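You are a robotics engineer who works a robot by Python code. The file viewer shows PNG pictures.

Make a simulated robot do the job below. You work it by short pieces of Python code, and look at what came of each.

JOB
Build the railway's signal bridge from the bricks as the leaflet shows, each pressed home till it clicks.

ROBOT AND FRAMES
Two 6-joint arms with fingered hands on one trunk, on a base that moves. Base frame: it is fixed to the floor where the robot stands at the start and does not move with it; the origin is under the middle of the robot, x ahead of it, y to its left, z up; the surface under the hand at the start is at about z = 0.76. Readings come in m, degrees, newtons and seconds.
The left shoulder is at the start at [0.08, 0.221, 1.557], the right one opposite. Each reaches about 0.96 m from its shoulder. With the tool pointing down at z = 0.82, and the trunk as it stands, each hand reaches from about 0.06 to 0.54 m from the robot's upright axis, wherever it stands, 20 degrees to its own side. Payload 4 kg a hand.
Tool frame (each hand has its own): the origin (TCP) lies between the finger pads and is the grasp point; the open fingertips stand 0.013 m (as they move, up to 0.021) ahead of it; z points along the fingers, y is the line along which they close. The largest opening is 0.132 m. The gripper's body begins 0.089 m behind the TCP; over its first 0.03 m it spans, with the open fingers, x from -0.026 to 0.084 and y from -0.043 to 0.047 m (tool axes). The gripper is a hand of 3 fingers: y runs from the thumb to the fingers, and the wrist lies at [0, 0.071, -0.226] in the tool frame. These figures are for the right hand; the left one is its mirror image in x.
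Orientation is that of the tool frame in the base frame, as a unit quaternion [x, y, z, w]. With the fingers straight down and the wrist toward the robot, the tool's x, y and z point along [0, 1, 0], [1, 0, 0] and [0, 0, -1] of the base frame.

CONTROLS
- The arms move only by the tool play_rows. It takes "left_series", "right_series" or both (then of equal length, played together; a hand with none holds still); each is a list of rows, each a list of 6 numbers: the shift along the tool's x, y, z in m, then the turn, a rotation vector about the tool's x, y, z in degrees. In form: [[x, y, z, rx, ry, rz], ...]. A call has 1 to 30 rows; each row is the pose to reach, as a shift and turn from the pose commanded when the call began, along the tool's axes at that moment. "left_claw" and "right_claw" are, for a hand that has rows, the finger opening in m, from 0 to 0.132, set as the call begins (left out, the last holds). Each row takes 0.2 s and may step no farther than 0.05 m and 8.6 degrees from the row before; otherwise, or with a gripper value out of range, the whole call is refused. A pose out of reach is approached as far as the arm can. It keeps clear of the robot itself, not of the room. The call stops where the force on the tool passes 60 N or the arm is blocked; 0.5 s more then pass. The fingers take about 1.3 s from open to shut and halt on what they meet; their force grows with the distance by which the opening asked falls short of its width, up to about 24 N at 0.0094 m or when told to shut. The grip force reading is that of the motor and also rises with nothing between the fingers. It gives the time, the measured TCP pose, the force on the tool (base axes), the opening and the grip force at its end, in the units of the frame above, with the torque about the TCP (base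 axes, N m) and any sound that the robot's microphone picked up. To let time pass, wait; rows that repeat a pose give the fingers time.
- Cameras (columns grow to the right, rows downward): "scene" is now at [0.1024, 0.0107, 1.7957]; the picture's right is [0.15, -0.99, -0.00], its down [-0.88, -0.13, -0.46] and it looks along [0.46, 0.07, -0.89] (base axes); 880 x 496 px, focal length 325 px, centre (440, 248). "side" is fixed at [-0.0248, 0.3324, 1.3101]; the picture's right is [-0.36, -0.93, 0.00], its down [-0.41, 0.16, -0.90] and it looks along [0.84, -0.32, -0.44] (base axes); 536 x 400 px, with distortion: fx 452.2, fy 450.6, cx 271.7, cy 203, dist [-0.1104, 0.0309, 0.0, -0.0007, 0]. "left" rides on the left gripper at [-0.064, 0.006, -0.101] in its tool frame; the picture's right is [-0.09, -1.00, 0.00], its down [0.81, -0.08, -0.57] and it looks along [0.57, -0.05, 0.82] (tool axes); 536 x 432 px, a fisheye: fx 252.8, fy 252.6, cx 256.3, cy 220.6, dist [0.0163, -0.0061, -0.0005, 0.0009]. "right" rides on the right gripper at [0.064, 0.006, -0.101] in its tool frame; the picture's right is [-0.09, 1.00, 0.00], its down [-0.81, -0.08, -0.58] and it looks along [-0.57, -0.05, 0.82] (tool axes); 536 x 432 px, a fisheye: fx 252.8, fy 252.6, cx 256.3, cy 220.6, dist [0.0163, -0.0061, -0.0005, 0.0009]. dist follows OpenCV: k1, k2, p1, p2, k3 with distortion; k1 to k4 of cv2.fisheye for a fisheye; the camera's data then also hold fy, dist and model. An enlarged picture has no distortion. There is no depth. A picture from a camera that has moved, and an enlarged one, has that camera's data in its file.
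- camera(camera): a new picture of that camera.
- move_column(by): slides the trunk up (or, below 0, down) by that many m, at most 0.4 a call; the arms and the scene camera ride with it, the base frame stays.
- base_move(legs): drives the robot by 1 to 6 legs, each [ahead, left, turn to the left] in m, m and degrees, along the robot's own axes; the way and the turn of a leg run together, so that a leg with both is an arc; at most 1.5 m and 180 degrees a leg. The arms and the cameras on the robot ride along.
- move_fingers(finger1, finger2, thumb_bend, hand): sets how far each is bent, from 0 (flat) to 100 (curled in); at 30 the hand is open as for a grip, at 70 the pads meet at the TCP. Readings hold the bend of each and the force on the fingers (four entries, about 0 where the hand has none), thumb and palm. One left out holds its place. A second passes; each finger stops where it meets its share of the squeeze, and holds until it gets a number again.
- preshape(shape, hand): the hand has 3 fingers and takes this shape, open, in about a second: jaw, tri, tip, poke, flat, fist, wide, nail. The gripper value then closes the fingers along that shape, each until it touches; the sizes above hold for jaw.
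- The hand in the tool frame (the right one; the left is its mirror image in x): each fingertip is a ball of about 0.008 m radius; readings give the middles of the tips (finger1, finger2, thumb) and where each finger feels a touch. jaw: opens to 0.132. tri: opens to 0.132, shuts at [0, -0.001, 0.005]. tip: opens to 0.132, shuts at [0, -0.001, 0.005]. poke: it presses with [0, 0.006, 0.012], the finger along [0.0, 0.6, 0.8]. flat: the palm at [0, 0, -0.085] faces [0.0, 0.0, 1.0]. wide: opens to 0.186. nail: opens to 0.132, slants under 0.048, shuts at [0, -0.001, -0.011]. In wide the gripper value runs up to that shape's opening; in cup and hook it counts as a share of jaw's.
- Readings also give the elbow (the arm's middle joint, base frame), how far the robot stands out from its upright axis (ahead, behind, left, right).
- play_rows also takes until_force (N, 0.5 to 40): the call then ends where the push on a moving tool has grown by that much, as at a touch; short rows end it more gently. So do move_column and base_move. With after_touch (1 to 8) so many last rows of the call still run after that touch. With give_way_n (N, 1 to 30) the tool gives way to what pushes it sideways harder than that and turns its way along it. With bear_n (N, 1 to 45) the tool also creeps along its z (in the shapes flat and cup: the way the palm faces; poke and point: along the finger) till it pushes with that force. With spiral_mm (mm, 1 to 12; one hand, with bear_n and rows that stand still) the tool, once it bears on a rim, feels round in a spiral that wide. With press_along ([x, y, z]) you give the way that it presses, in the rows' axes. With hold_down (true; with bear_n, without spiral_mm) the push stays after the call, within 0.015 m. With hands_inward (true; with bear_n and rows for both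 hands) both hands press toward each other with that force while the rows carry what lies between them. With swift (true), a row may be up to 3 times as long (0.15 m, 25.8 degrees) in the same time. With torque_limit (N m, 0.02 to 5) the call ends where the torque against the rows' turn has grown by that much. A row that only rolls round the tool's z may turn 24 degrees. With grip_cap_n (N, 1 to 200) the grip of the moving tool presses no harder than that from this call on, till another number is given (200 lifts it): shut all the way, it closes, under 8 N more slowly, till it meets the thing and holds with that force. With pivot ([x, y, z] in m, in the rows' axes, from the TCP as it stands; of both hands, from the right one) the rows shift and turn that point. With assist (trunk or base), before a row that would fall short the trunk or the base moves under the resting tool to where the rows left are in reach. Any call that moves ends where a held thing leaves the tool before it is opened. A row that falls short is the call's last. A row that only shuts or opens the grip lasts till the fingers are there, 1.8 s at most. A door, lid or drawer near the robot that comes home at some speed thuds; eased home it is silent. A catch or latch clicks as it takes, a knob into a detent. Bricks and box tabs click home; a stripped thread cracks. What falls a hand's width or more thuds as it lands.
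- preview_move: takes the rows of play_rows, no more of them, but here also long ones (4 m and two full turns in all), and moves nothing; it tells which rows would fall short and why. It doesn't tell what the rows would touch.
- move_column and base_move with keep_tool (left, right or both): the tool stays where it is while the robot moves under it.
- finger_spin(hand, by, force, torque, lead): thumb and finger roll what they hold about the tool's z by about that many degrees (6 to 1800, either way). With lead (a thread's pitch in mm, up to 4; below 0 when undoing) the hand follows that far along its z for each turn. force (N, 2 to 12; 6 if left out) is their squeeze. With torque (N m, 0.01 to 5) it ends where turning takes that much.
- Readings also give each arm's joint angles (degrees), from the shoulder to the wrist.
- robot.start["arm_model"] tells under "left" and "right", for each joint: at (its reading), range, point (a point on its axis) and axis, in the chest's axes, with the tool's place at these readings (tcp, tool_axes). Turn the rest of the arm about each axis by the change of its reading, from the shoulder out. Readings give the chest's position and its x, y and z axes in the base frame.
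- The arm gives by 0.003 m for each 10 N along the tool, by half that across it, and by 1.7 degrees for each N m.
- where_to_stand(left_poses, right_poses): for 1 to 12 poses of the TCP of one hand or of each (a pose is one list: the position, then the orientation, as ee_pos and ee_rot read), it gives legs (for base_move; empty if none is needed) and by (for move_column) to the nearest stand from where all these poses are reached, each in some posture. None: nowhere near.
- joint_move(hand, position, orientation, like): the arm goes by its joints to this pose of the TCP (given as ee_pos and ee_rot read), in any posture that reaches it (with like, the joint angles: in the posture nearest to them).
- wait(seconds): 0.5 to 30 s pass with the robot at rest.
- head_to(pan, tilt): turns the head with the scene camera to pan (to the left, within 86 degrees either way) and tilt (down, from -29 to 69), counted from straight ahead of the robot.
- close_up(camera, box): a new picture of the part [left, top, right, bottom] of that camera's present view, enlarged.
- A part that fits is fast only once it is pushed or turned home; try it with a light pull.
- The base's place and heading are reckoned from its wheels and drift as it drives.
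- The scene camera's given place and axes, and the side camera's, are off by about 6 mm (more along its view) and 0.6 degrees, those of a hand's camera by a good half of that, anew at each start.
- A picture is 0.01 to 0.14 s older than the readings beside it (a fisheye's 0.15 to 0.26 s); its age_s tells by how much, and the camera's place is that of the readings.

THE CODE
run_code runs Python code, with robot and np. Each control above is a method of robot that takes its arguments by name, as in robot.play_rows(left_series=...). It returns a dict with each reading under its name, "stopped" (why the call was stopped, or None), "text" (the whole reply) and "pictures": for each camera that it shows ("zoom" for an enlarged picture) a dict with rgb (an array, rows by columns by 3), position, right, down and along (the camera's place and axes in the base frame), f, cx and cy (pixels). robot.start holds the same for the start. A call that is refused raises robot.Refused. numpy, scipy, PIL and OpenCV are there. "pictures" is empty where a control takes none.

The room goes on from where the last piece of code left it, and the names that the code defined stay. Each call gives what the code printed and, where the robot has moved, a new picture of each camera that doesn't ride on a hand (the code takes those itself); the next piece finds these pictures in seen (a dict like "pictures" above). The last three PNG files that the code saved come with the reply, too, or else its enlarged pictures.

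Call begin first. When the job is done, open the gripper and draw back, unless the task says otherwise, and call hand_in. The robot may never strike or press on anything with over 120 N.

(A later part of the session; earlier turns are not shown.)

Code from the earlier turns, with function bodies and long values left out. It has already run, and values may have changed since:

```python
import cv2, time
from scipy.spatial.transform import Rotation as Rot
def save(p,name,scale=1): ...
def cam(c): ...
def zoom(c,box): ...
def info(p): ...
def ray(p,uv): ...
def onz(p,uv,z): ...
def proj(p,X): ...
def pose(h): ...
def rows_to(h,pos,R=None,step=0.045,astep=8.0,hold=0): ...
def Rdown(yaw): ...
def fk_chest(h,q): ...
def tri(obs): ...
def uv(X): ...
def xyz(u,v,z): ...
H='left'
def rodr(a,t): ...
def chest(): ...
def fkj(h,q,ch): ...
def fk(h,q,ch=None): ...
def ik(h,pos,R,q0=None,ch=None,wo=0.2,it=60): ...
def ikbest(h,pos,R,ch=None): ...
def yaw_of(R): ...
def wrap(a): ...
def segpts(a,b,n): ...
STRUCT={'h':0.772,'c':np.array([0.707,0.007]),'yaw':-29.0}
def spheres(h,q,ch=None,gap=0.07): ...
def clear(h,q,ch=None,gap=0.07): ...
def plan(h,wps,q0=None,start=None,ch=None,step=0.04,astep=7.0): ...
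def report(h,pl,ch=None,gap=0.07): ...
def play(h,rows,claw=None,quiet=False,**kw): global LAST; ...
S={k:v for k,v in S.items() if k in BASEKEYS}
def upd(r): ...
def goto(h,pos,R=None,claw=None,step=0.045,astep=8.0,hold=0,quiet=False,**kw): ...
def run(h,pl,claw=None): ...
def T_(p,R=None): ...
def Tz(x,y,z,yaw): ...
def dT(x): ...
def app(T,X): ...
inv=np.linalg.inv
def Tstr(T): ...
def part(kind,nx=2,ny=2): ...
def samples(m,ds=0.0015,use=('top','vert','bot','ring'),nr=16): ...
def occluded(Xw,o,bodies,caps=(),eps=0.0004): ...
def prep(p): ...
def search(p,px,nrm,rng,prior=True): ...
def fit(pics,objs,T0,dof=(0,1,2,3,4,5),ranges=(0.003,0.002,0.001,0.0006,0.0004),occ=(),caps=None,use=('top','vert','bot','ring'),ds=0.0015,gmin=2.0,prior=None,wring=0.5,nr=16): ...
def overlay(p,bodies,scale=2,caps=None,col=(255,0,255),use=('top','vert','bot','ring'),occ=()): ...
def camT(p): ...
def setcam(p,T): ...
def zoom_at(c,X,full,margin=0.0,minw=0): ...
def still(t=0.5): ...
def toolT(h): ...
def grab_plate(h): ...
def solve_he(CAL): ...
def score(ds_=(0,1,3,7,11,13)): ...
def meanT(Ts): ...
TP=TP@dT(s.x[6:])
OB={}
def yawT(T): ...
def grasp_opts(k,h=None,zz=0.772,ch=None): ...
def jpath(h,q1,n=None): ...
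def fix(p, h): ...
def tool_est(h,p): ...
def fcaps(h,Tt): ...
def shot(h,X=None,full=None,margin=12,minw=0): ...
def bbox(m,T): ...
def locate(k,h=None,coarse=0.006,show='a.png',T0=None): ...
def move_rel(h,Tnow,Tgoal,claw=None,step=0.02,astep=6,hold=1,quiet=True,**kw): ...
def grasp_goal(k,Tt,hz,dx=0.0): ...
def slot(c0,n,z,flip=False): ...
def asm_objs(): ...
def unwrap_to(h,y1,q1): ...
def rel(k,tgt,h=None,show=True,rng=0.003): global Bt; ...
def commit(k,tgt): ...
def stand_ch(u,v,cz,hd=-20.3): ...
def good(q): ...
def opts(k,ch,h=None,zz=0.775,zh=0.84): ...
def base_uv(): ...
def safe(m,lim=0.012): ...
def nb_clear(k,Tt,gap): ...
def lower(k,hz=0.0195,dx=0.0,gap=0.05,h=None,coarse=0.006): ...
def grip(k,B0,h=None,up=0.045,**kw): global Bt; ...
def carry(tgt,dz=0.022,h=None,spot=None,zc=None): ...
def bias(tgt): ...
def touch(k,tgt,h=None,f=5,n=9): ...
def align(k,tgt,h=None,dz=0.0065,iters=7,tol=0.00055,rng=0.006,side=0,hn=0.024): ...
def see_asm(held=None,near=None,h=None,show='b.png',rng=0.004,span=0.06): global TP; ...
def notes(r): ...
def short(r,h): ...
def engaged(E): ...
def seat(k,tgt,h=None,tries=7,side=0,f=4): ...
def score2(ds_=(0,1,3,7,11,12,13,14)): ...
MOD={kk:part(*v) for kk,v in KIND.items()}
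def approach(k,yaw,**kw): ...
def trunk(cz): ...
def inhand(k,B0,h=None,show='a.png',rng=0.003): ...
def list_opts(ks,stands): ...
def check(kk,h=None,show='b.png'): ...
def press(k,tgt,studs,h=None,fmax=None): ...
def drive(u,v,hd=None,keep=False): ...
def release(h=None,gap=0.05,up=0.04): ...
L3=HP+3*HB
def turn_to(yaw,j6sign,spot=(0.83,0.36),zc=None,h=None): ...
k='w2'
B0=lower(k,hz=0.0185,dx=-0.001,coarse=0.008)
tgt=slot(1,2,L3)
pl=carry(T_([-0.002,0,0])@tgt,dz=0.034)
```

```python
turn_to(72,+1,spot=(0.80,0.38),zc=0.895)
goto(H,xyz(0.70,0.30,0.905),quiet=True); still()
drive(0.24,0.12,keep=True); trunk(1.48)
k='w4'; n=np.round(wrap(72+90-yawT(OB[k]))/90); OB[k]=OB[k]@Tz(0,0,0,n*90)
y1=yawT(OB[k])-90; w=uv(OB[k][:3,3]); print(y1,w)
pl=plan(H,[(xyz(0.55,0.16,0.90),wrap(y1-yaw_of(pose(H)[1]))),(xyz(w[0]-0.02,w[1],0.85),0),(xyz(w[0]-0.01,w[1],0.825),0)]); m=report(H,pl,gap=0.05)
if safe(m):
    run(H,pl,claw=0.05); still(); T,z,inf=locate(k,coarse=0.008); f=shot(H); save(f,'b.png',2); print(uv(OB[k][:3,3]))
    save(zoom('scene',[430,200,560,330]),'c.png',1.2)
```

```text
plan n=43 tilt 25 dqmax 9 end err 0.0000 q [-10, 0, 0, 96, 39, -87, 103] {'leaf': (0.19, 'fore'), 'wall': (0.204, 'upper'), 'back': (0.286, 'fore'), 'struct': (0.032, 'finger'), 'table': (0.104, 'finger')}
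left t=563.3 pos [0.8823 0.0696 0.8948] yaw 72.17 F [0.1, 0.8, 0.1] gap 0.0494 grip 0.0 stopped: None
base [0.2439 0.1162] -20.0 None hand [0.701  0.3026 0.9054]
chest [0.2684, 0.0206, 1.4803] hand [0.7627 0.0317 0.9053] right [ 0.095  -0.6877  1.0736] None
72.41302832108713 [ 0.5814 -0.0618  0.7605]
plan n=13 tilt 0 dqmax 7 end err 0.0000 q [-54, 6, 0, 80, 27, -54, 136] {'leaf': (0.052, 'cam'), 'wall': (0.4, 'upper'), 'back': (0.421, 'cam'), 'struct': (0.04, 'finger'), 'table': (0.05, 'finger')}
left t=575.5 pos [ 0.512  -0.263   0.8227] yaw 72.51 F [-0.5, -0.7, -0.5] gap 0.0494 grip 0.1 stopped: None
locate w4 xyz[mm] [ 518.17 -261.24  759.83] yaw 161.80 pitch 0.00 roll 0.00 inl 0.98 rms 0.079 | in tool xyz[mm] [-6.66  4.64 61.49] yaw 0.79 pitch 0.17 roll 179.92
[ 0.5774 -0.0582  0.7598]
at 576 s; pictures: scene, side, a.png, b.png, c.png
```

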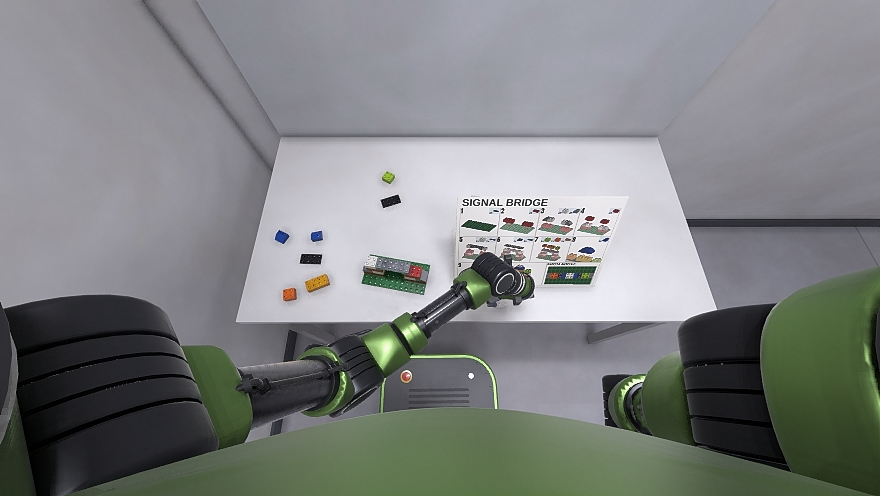

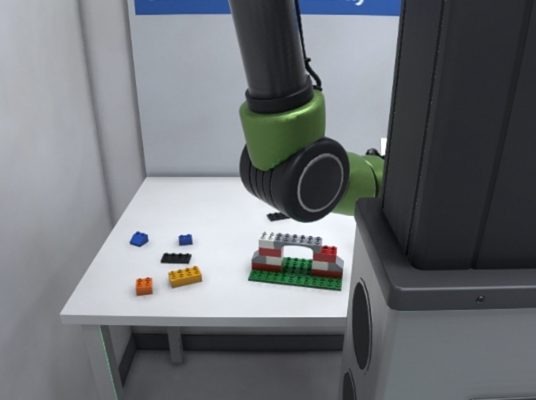

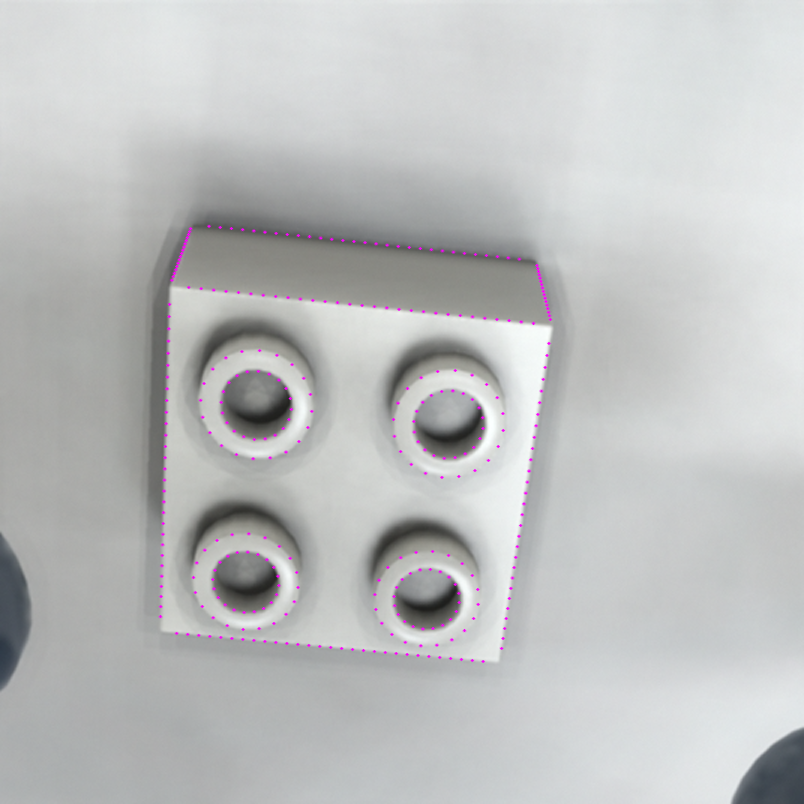

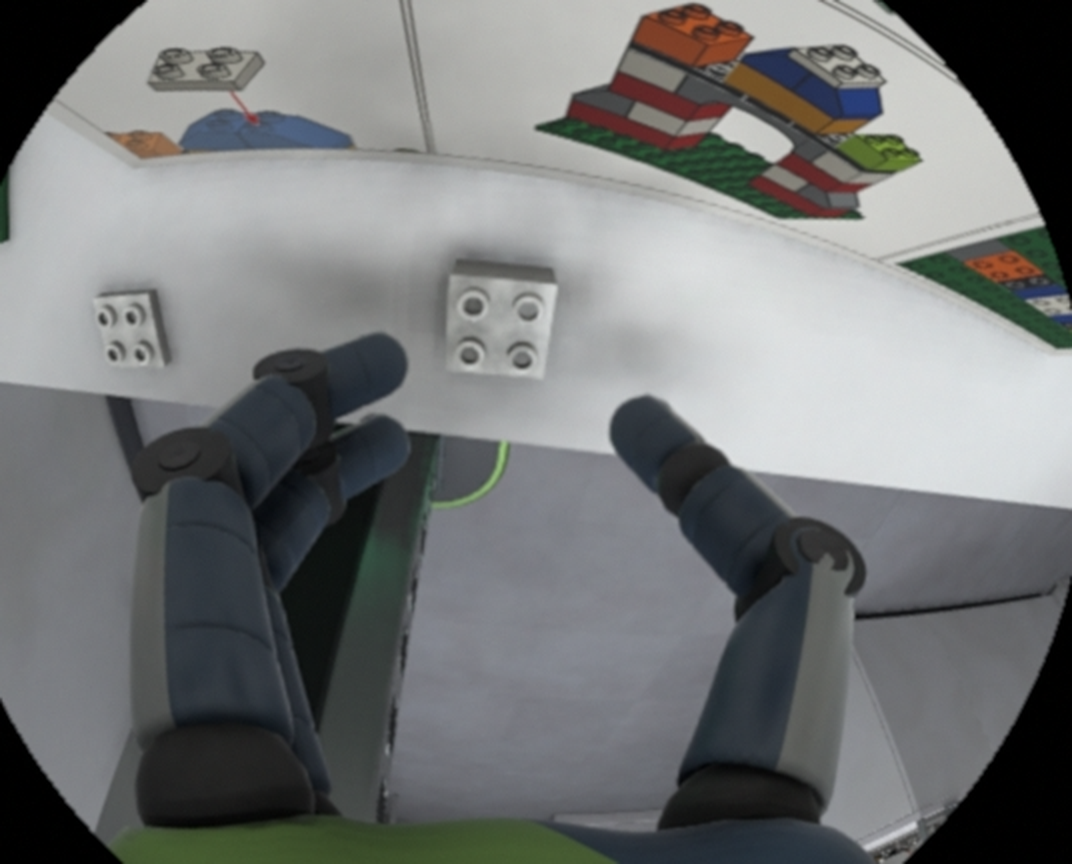

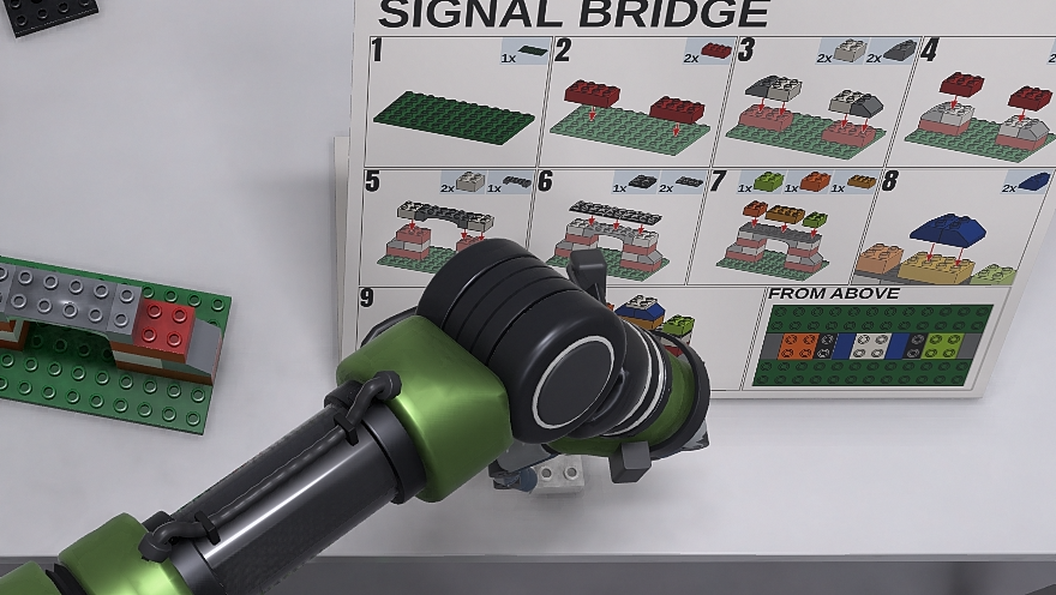

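```python
for px in[(300,165),(430,168),(640,205)]: print(uv(onz(f,np.array(px)/2,0.762)))
B0=lower(k,hz=0.0192,dx=0.001,coarse=0.003)
print(S['left_ft_force'])
grip(k,B0)
```

```text
[0.6202 0.0121 0.762 ]
[ 0.6215 -0.0303  0.762 ]
[ 0.6205 -0.0963  0.762 ]
locate w4 xyz[mm] [ 518.2  -261.26  759.93] yaw 161.76 pitch 0.00 roll 0.00 inl 0.97 rms 0.076 | in tool xyz[mm] [-6.7   4.63 61.4 ] yaw 0.83 pitch 0.17 roll 179.92
neighbour (0.0682, 'wp')
locate w4 xyz[mm] [ 518.5  -261.13  762.02] yaw 161.72 pitch 0.00 roll 0.00 inl 0.97 rms 0.088 | in tool xyz[mm] [-0.95 -1.03 38.64] yaw -0.08 pitch 0.00 roll -179.79
locate w4 xyz[mm] [ 517.48 -262.13  760.12] yaw 161.78 pitch 0.00 roll 0.00 inl 0.9 rms 0.092 | in tool xyz[mm] [-1.49 -1.04 21.12] yaw -0.14 pitch -0.02 roll 179.83
locate w4 xyz[mm] [ 518.66 -261.74  762.03] yaw 161.68 pitch 0.00 roll 0.00 inl 0.93 rms 0.085 | in tool xyz[mm] [-0.32  0.45 19.55] yaw -0.10 pitch -0.06 roll 179.79
[0.3, -0.2, -0.1]
left t=582.6 pos [ 0.5183 -0.2607  0.7801] yaw 71.58 F [0.0, -0.6, -0.2] gap 0.0285 grip 23.6 stopped: None
left t=583.7 pos [ 0.5172 -0.2616  0.8231] yaw 71.58 F [-0.5, 0.8, 0.5] gap 0.0285 grip 23.8 stopped: None
in hand xyz[mm] [-0.15  0.69 18.11] yaw 0.57 pitch 0.88 roll -177.73 inl 0.97 rms 0.057 sd [0.13 0.12 0.19 0.35 0.2  0.22]
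at 584 s; pictures: scene, side, a.png, b.png, c.png
```

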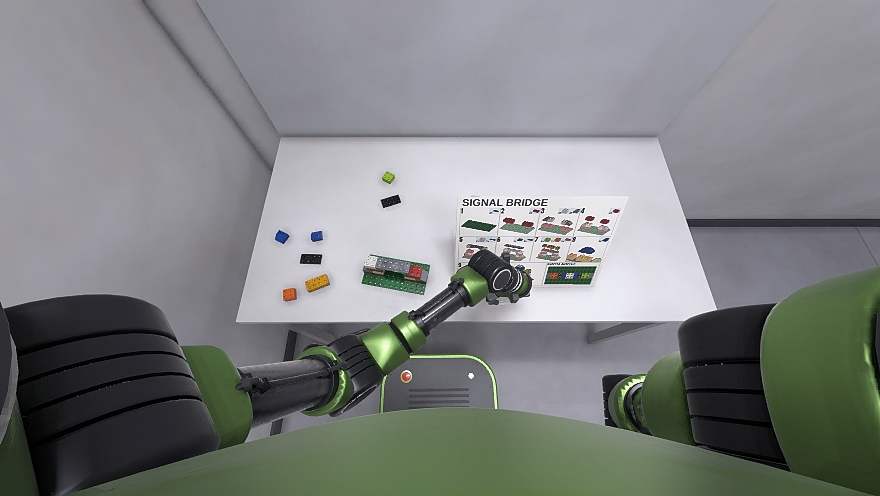

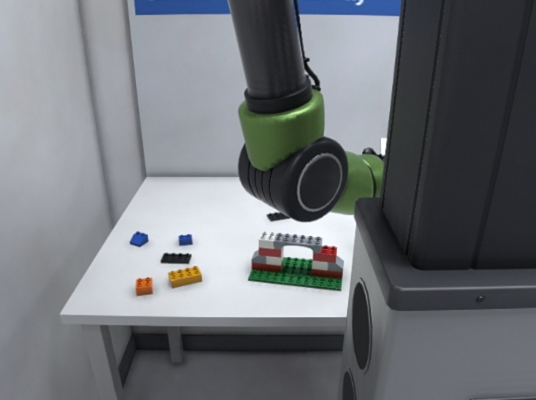

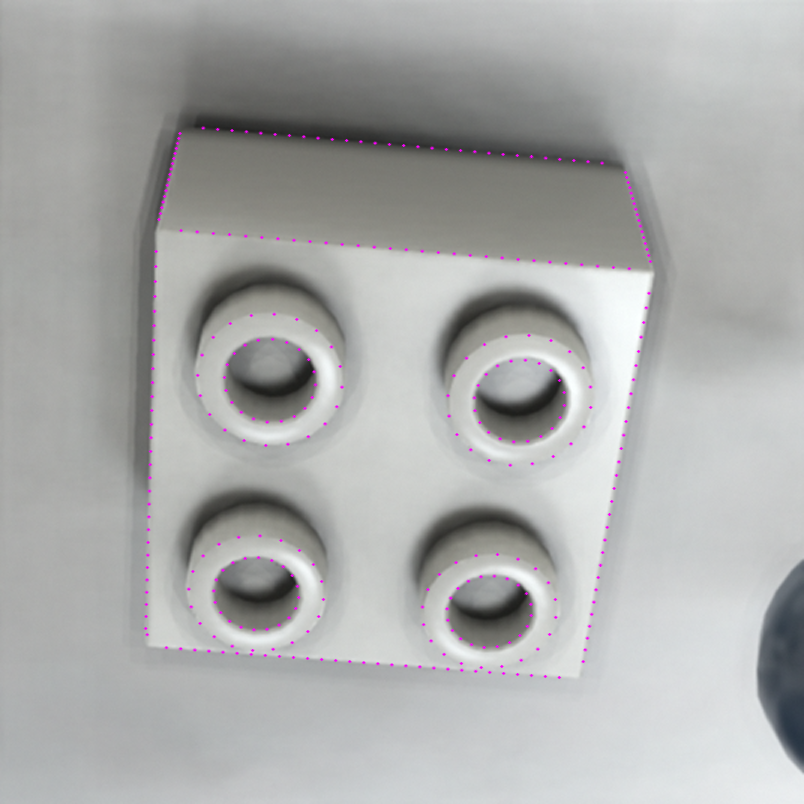

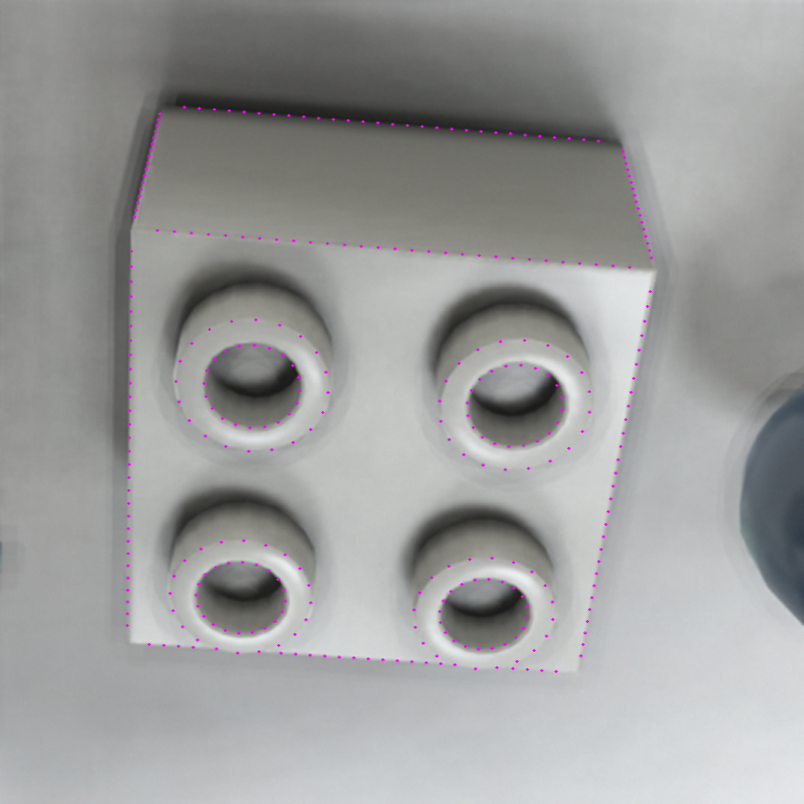

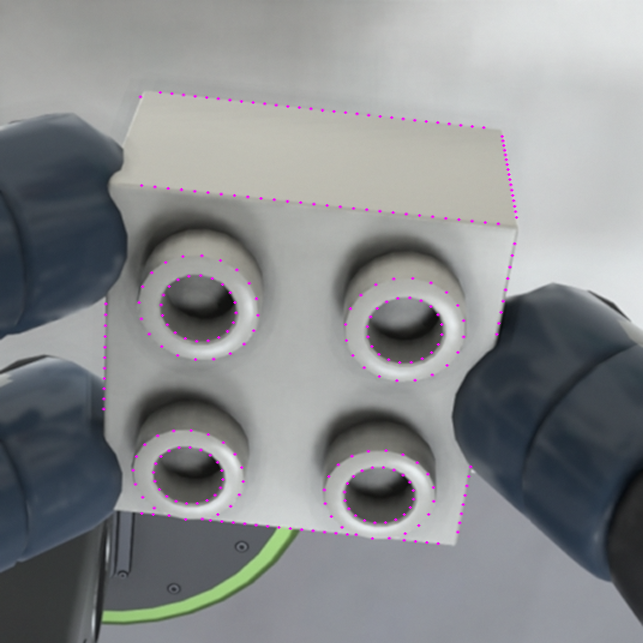

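```python
pl=plan(H,[(xyz(0.565,-0.05,0.87),0),(xyz(0.565,0.14,0.905),0),(xyz(0.70,0.30,0.905),0),(xyz(0.76,0.36,0.90),0)]); m=report(H,pl,gap=0.032); assert safe(m)
run(H,pl); still()
drive(0.34,0.28,keep=True); trunk(1.50)
turn_to(165,-1,zc=0.895)
tgt=slot(9,2,L3)
pl=carry(T_([0.002,0,0])@tgt,dz=0.034); run(H,pl); still()
E=align(k,tgt,side=+1,tol=0.001,iters=5)
if seat(k,tgt,side=+1): c,E=press(k,tgt,4)
```

```text
plan n=16 tilt 0 dqmax 7 end err 0.0000 q [11, 11, 0, 86, 40, -102, 87] {'leaf': (0.064, 'cam'), 'wall': (0.359, 'fore'), 'back': (0.336, 'cam'), 'struct': (0.041, 'finger'), 'table': (0.071, 'finger')}
left t=588.1 pos [0.8377 0.0636 0.9048] yaw 71.70 F [0.4, 0.1, -0.5] gap 0.0285 grip 23.7 stopped: None
base [0.3414 0.2782] -19.9 None hand [0.76   0.3625 0.9058]
chest [0.4185, 0.138, 1.4991] hand [0.8406 0.0658 0.9053] right [ 0.2504 -0.5692  1.0925] None
plan n=40 tilt 24 dqmax 9 end err 0.0000 q [-25, 0, 0, 96, -21, -61, -146] {'leaf': (0.175, 'fore'), 'wall': (0.274, 'upper'), 'back': (0.252, 'fore'), 'struct': (0.076, 'finger'), 'table': (0.105, 'finger')}
left t=606.0 pos [0.9025 0.0388 0.8966] yaw 164.89 F [0.1, -0.6, 0.3] gap 0.0278 grip 24.5 stopped: None
plan n=8 tilt 0 dqmax 6 end err 0.0000 q [-62, -5, 0, 103, -31, -72, -126] {'leaf': (0.096, 'finger'), 'wall': (0.27, 'upper'), 'back': (0.306, 'finger'), 'struct': (0.04, 'finger'), 'table': (0.128, 'finger')}
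dyaw -16 safe True
left t=608.9 pos [ 0.6745 -0.0571  0.8776] yaw 149.00 F [0.1, 0.4, -0.4] gap 0.0289 grip 23.8 stopped: None
held vs slot xyz[mm] [ 1.07 -4.26 32.86] yaw -0.05 pitch 1.05 roll -1.70 | in hand [-0.55  0.28 18.35] inl 0.96 0.67
held vs slot xyz[mm] [ 2.03  0.4  27.19] yaw 0.02 pitch -0.17 roll 0.18 | in hand [-0.57  0.25 18.3 ] inl 0.94 0.7
held vs slot xyz[mm] [ 3.89 -0.    9.76] yaw 0.10 pitch -2.07 roll 0.82 | in hand [ 0.93 -0.07 19.49] inl 0.91 0.72
held vs slot xyz[mm] [-1.93 -1.11  7.38] yaw -0.09 pitch 1.88 roll -0.91 | in hand [-0.66  0.31 18.27] inl 0.97 0.48
Traceback (most recent call last):
  File "code76", line 8, in <module>
    E=align(k,tgt,side=+1,tol=0.001,iters=5)
  File "code47", line 7, in align
    if q<0.5: raise RuntimeError('poor fit')
              ^^^^^^^^^^^^^^^^^^^^^^^^^^^^^^
RuntimeError: poor fit
at 614 s; pictures: scene, side, a.png, b.png
```

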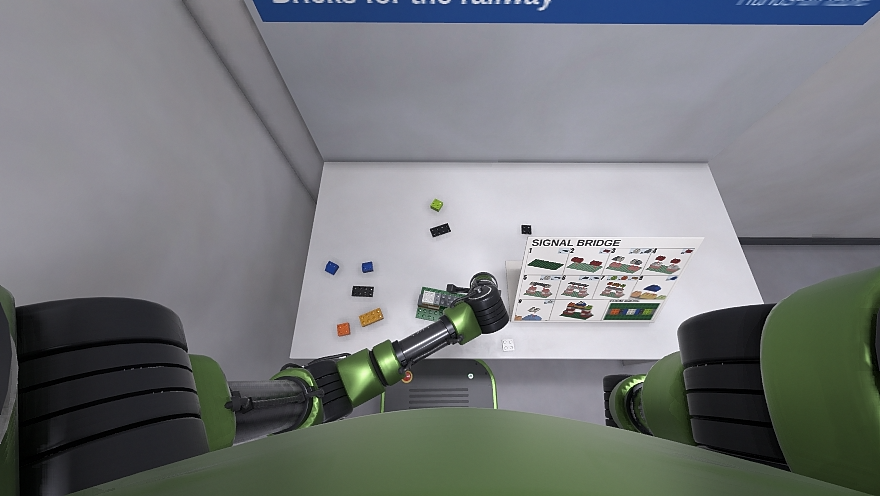

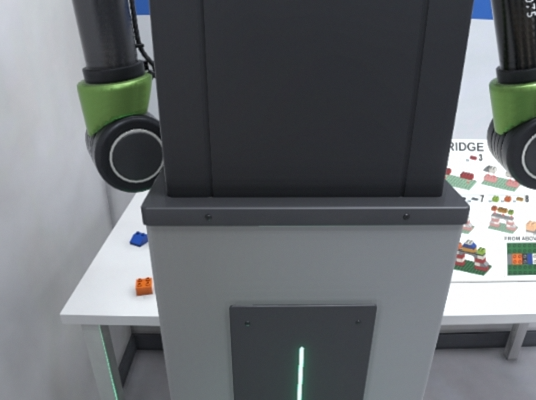

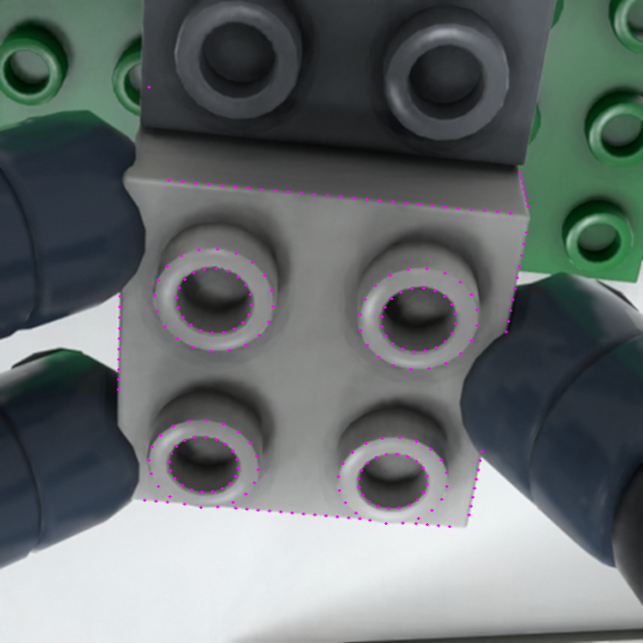

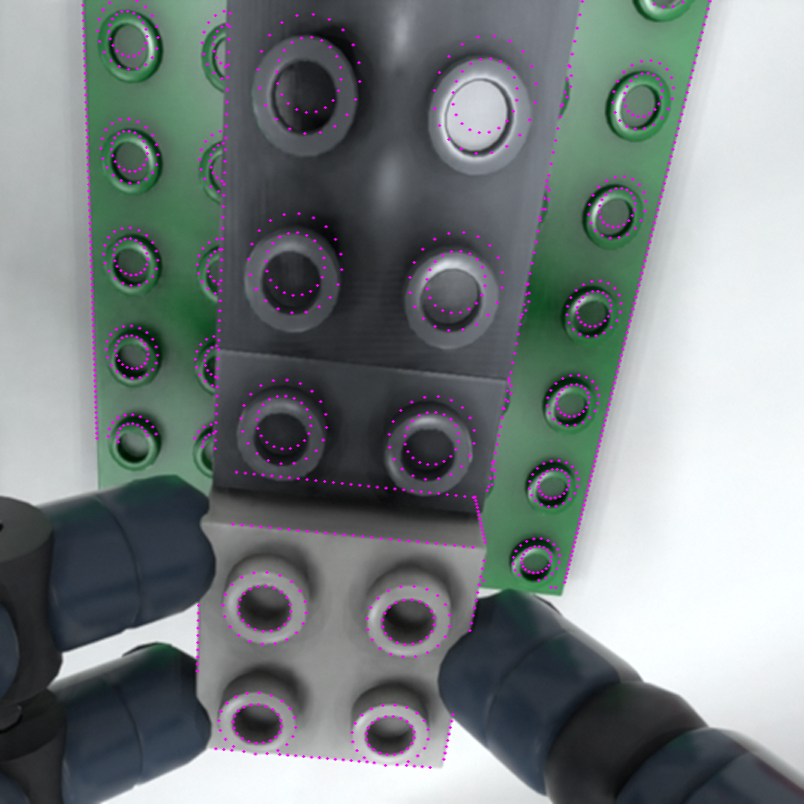

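```python
print(S['left_ft_force'])
def see_asm(held=None,near=None,h=None,show='b.png',rng=0.004,span=0.06):
    global TP
    h=h or H; full=shot(h); objs=asm_objs()
    allV=np.concatenate([app(T,m['V']) for m,T in objs])
    pics=[shot(h,app(TP,allV),full,8)]
    if near is not None:
        X=np.array([(near[0]+a,b,c) for a in(-span,span*0.5) for b in(-0.04,0.04) for c in(near[2]+0.01,max(0,near[2]-0.04))])
        pics.append(shot(h,app(TP,X),full,0))
    occ=[(held[0],full['tool']@held[1])] if held else []
    T0=Tz(TP[0,3],TP[1,3],0.7615,yawT(TP))@dT(np.array([0,0,0,-0.0017,0.001,0]))
    best=None
    starts=[(0,0,0.002),(0,0,rng),(.002,0,.002),(-.002,0,.002),(0,.003,.002),(0,-.003,.002),(.004,0,.002),(-.004,0,.002),(0,.006,.003),(0,-.006,.003),(.006,0,.003),(-.006,0,.003),(0,0,0.01)]
    for i,(dx,dy,rg) in enumerate(starts):
        T,inf=fit(pics,objs,T0@T_([dx,dy,0]),dof=(0,1,2,5),use=('top','vert'),ranges=(rg,rg*0.7,0.0012),occ=occ,ds=0.003,prior=[0.002,1,0.0005,1,1,1])
        T,inf=fit(pics,objs,T,ranges=(0.0015,0.001,0.0007,0.0005,0.0004,0.0004),occ=occ,use=('top','vert','ring'),ds=0.0015,nr=12,prior=[1,1,1,0.0003,0.0003,1])
        if best is None or inf['inl']>best[1]['inl']: best=(T,inf)
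        if best[1]['inl']>0.63 and i>=3: break
    T,inf=best
    if inf['inl']>0.5: TP=T
    print('asm',Tstr(T),'inl',inf['inl'],'rms',inf['rms'],'n',inf['n'])
    if show: save(overlay(pics[-1],[(m,T@Tl) for m,Tl in objs]+occ,1.5),show)
    return full['tool'],inf
def inhand(k,B0,h=None,show='a.png',rng=0.003):
    h=h or H; m=MOD[k]; full=shot(h); z=shot(h,bbox(m,full['tool']@B0),full,14)
    T0=z['tool']@B0; occ=[(mm,TP@Tl) for mm,Tl in asm_objs()[1:]]
    best=None
    for i,(rg,dz) in enumerate([(0,0),(0.0006,0),(rng,0),(rng,0.002),(2*rng,0),(rng,0.005),(rng,0.009)]):
        T=T0@T_([0,0,dz])
        if rg>0.001: T,inf=fit(z,m,T,dof=(0,1,2,5),ranges=(rg,rg*0.7,0.001),use=('top','vert','bot'),prior=[0.003,0.003,0.002,1,1,0.1],occ=occ)
        T,inf=fit(z,m,T,ranges=(0.0012,0.001,0.0006,0.0004,0.0004,0.0003) if i!=1 else (0.0005,0.0004,0.0004,0.0003),ds=0.001,nr=24,occ=occ)
        inf['sc']=inf['inl']-inf['rms']
        if best is None or inf['sc']>best[1]['sc']: best=(T,inf)
        if i>=2 and best[1]['inl']>0.88: break
    T,inf=best
    B=inv(z['tool'])@T
    print('in hand',Tstr(B),'inl',inf['inl'],'rms',inf['rms'],'sd',np.round(np.r_[inf['sd'][:3]*1000,np.degrees(inf['sd'][3:])],2))
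    if show: save(overlay(z,[(m,T)],1.2,occ=occ),show)
    return B,inf
t0=time.time(); Tt,E,q=rel(k,tgt); print(time.time()-t0,Tstr(TP))
```

```text
[-0.1, 0.1, -0.7]
held vs slot xyz[mm] [-0.21 -0.49  7.59] yaw 0.05 pitch 1.92 roll -0.94 | in hand [-0.71  0.31 18.19] inl 0.97 0.79
10.919247388839722 xyz[mm] [709.53  -1.52 761.5 ] yaw -121.29 pitch 0.06 roll -0.07
at 614 s; pictures: a.png, b.png
```

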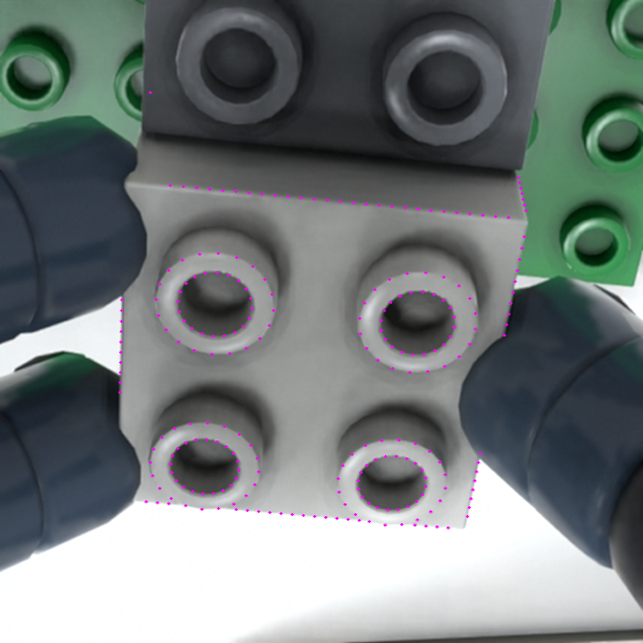

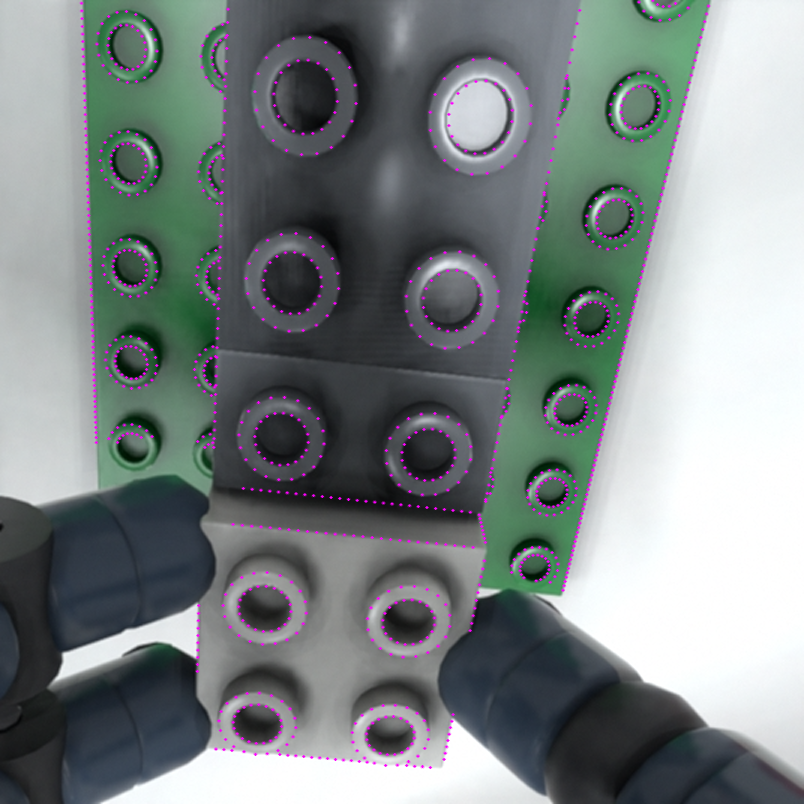

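```python
E=align(k,tgt,side=+1,tol=0.001,iters=3)
if seat(k,tgt,side=+1): c,E=press(k,tgt,4)
```

```text
held vs slot xyz[mm] [-0.18 -0.46  7.59] yaw 0.06 pitch 1.85 roll -0.91 | in hand [-0.67  0.29 18.2 ] inl 0.97 0.8
held vs slot xyz[mm] [0.58 0.85 6.5 ] yaw 0.11 pitch 0.17 roll 0.07 | in hand [-0.75  0.29 18.18] inl 0.97 0.81
held vs slot xyz[mm] [0.57 0.84 6.53] yaw 0.11 pitch 0.17 roll 0.06 | in hand [-0.75  0.3  18.18] inl 0.97 0.8
left t=617.3 pos [ 0.6782 -0.0578  0.8482] yaw 149.18 F [-1.1, 0.3, 2.3] gap 0.0289 grip 23.7 stopped: stopped in row 9 (force)
held vs slot xyz[mm] [-0.18  1.47  4.  ] yaw 0.11 pitch 0.12 roll 0.07 | in hand [-0.78  0.28 18.09] inl 0.96 0.7
left t=620.3 pos [ 0.6767 -0.0583  0.8469] yaw 149.18 F [0.7, 0.1, 2.1] gap 0.0289 grip 24.1 stopped: stopped in row 6 (force)
held vs slot xyz[mm] [ 0.2  -0.08  3.19] yaw -0.10 pitch 0.54 roll 0.25 | in hand [-0.87  0.24 18.09] inl 0.98 0.8
left t=622.6 pos [ 0.6754 -0.057   0.8442] yaw 149.18 F [-1.7, 1.4, 10.5] gap 0.0293 grip 23.9 stopped: None
held vs slot xyz[mm] [ 0.14 -0.06  0.83] yaw -0.09 pitch 1.36 roll 0.06 | in hand [-1.16  0.43 17.48] inl 0.98 0.8
   F 10.8
left t=623.9 pos [ 0.6752 -0.0572  0.8432] yaw 148.98 F [-0.9, 1.5, 14.8] gap 0.0293 grip 23.5 stopped: None
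   >> heard: click
CLICK [-1.2, 2.4, 14.2]
held vs slot xyz[mm] [ 0.22 -0.05 -0.24] yaw -0.10 pitch 0.24 roll 0.34 | in hand [-0.81  0.45 17.28] inl 0.95 0.75
at 624 s; pictures: scene, side, a.png, b.png
```

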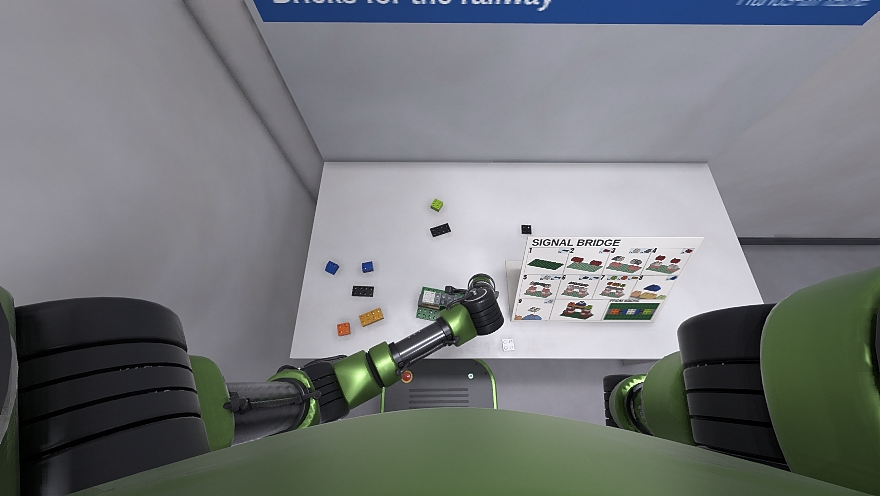

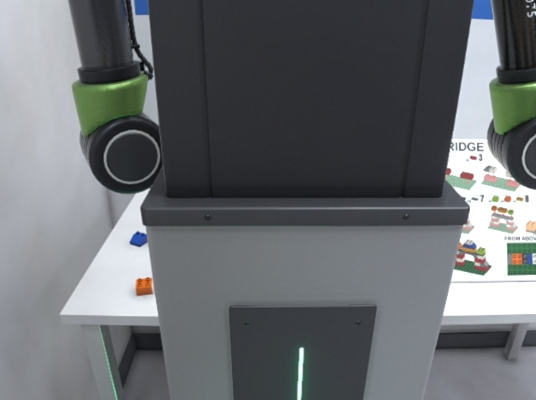

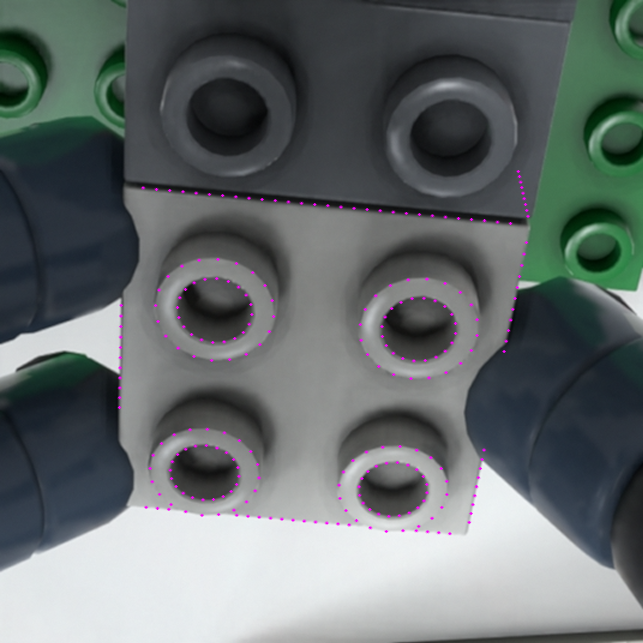

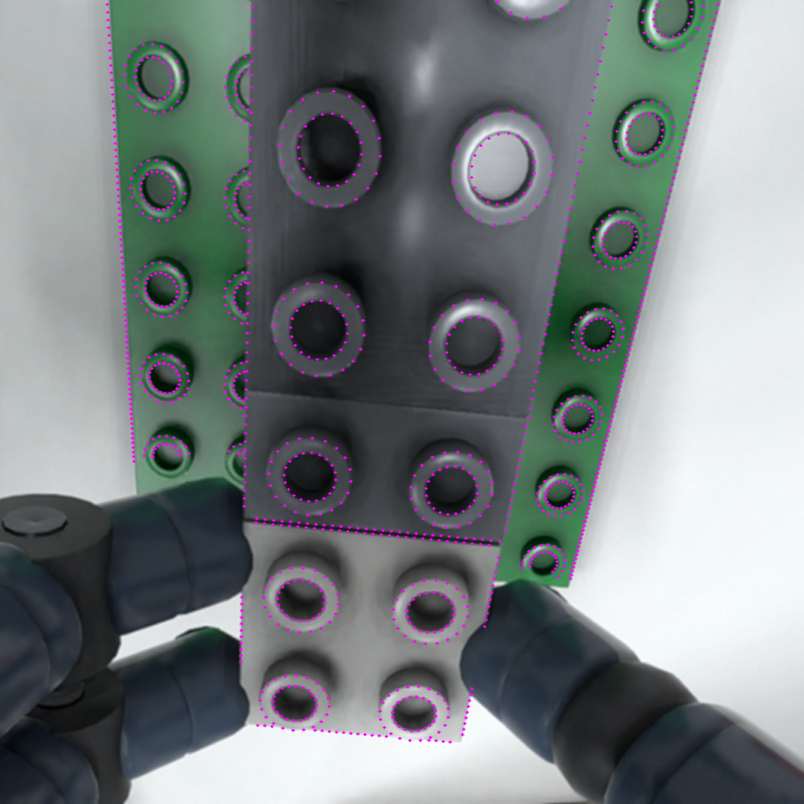

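```python
release(up=0.05); commit(k,tgt)
goto(H,xyz(0.78,0.30,0.895),Rdown(170),quiet=True)
drive(0.38,0.28,keep=True); trunk(1.43)
k='k4b'; pl=approach(k,180,zh=0.812); run(H,pl,claw=0.046); still()
T,z,inf=locate(k,coarse=0.008)
```

```text
base [0.376  0.2836] -19.6 None hand [0.7809 0.2996 0.8904]
chest [0.4566, 0.1259, 1.4318] hand [0.8356 0.0007 0.8908] right [ 0.287  -0.5819  1.0242] None
plan n=8 tilt 0 dqmax 7 end err 0.0000 q [-32, 15, 0, 74, -33, -66, -121] {'leaf': (0.14, 'fore'), 'wall': (0.271, 'upper'), 'back': (0.208, 'wrist'), 'struct': (0.058, 'finger'), 'table': (0.037, 'finger')}
dyaw 10 safe True
left t=638.9 pos [ 0.9695 -0.0609  0.8088] yaw -179.68 F [-0.1, 0.1, 0.3] gap 0.0465 grip 0.1 stopped: None
locate k4b xyz[mm] [962.47 -61.56 760.8 ] yaw -90.41 pitch 0.00 roll 0.00 inl 0.89 rms 0.1 | in tool xyz[mm] [ 0.61  7.62 47.64] yaw 0.73 pitch 0.04 roll 179.82
at 639 s; pictures: scene, side, a.png
```

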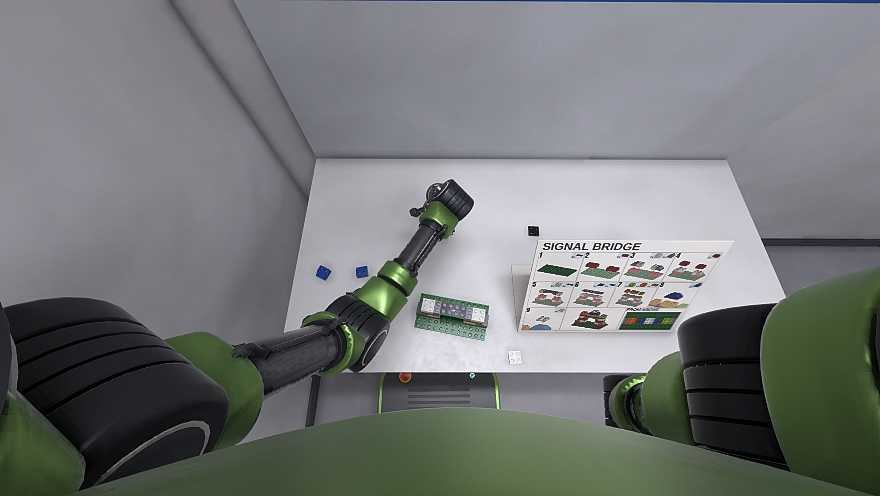

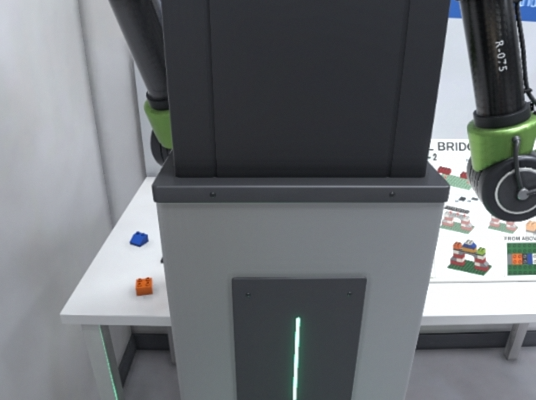

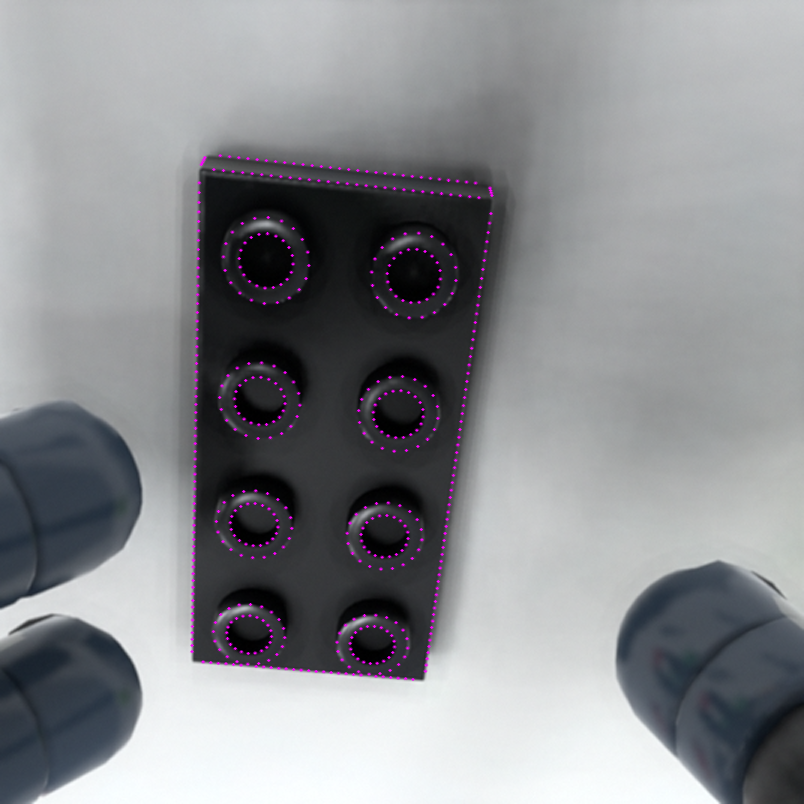

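```python
def lower_flat(k,gap=0.044,h=None,roll=-1.5,coarse=0.003,dx=0.0):
    h=h or H; RX=T_([0,0,0],Rot.from_rotvec([roll,0,0],degrees=True))
    T,z,inf=locate(k,h,coarse=coarse)
    if inf['inl']<0.6: raise RuntimeError('poor fit')
    print('neighbour',nb_clear(k,grasp_goal(k,z['tool'],0.013,dx),gap))
    move_rel(h,z['tool'],grasp_goal(k,z['tool'],0.027,dx)@RX,claw=gap); still()
    T,z,inf=locate(k,h,coarse=0.0019)
    for i in range(3):
        r=move_rel(h,z['tool'],grasp_goal(k,z['tool'],0.0160,dx)@RX,until_force=4); still()
        T,z,inf=locate(k,h,coarse=0.0019,show='b.png')
        E=inv(grasp_goal(k,z['tool'],0.016,dx))@z['tool']
        if r['stopped'] or np.abs(E[:2,3]).max()<0.0011: break
    r=play(h,[[0,0,0.001*i,0,0,0] for i in range(1,9)],until_force=3); r=still(); print(r[h+'_ft_force'],r[h+'_finger forces'],r[h+'_fingertips'])
    T,z,inf=locate(k,h,coarse=0.0019,show='b.png')
    return inv(z['tool'])@T
B0=lower_flat(k)
```

```text
locate k4b xyz[mm] [962.52 -61.54 761.01] yaw -90.38 pitch 0.00 roll 0.00 inl 0.88 rms 0.089 | in tool xyz[mm] [ 0.59  7.57 47.44] yaw 0.71 pitch 0.04 roll 179.82
neighbour (0.0193, 'lime')
locate k4b xyz[mm] [962.61 -62.07 761.51] yaw -90.51 pitch 0.00 roll 0.00 inl 0.96 rms 0.083 | in tool xyz[mm] [ 0.51 -0.97 28.1 ] yaw 0.13 pitch -0.08 roll -178.26
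locate k4b xyz[mm] [961.48 -61.41 760.1 ] yaw -90.35 pitch 0.00 roll 0.00 inl 0.97 rms 0.082 | in tool xyz[mm] [ 0.27 -1.39 17.5 ] yaw -0.27 pitch -0.06 roll -178.45
left t=644.5 pos [ 0.9621 -0.0635  0.7766] yaw 179.35 F [-0.6, 1.5, 1.8] gap 0.0438 grip 0.1 stopped: stopped in row 8 (force)
[-0.7, 0.9, 1.8] [0.0, 0.0, 0.0, 0.0, 1.2, 0.0] [[-0.0129, 0.0299, 0.0053], [0.0117, 0.0304, 0.0053], [-0.0004, -0.0325, 0.0036]]
locate k4b xyz[mm] [961.62 -62.19 760.96] yaw -90.47 pitch 0.00 roll 0.00 inl 0.96 rms 0.077 | in tool xyz[mm] [-0.16 -0.23 14.02] yaw -0.27 pitch -0.02 roll -178.51
at 645 s; pictures: scene, side, a.png, b.png
```

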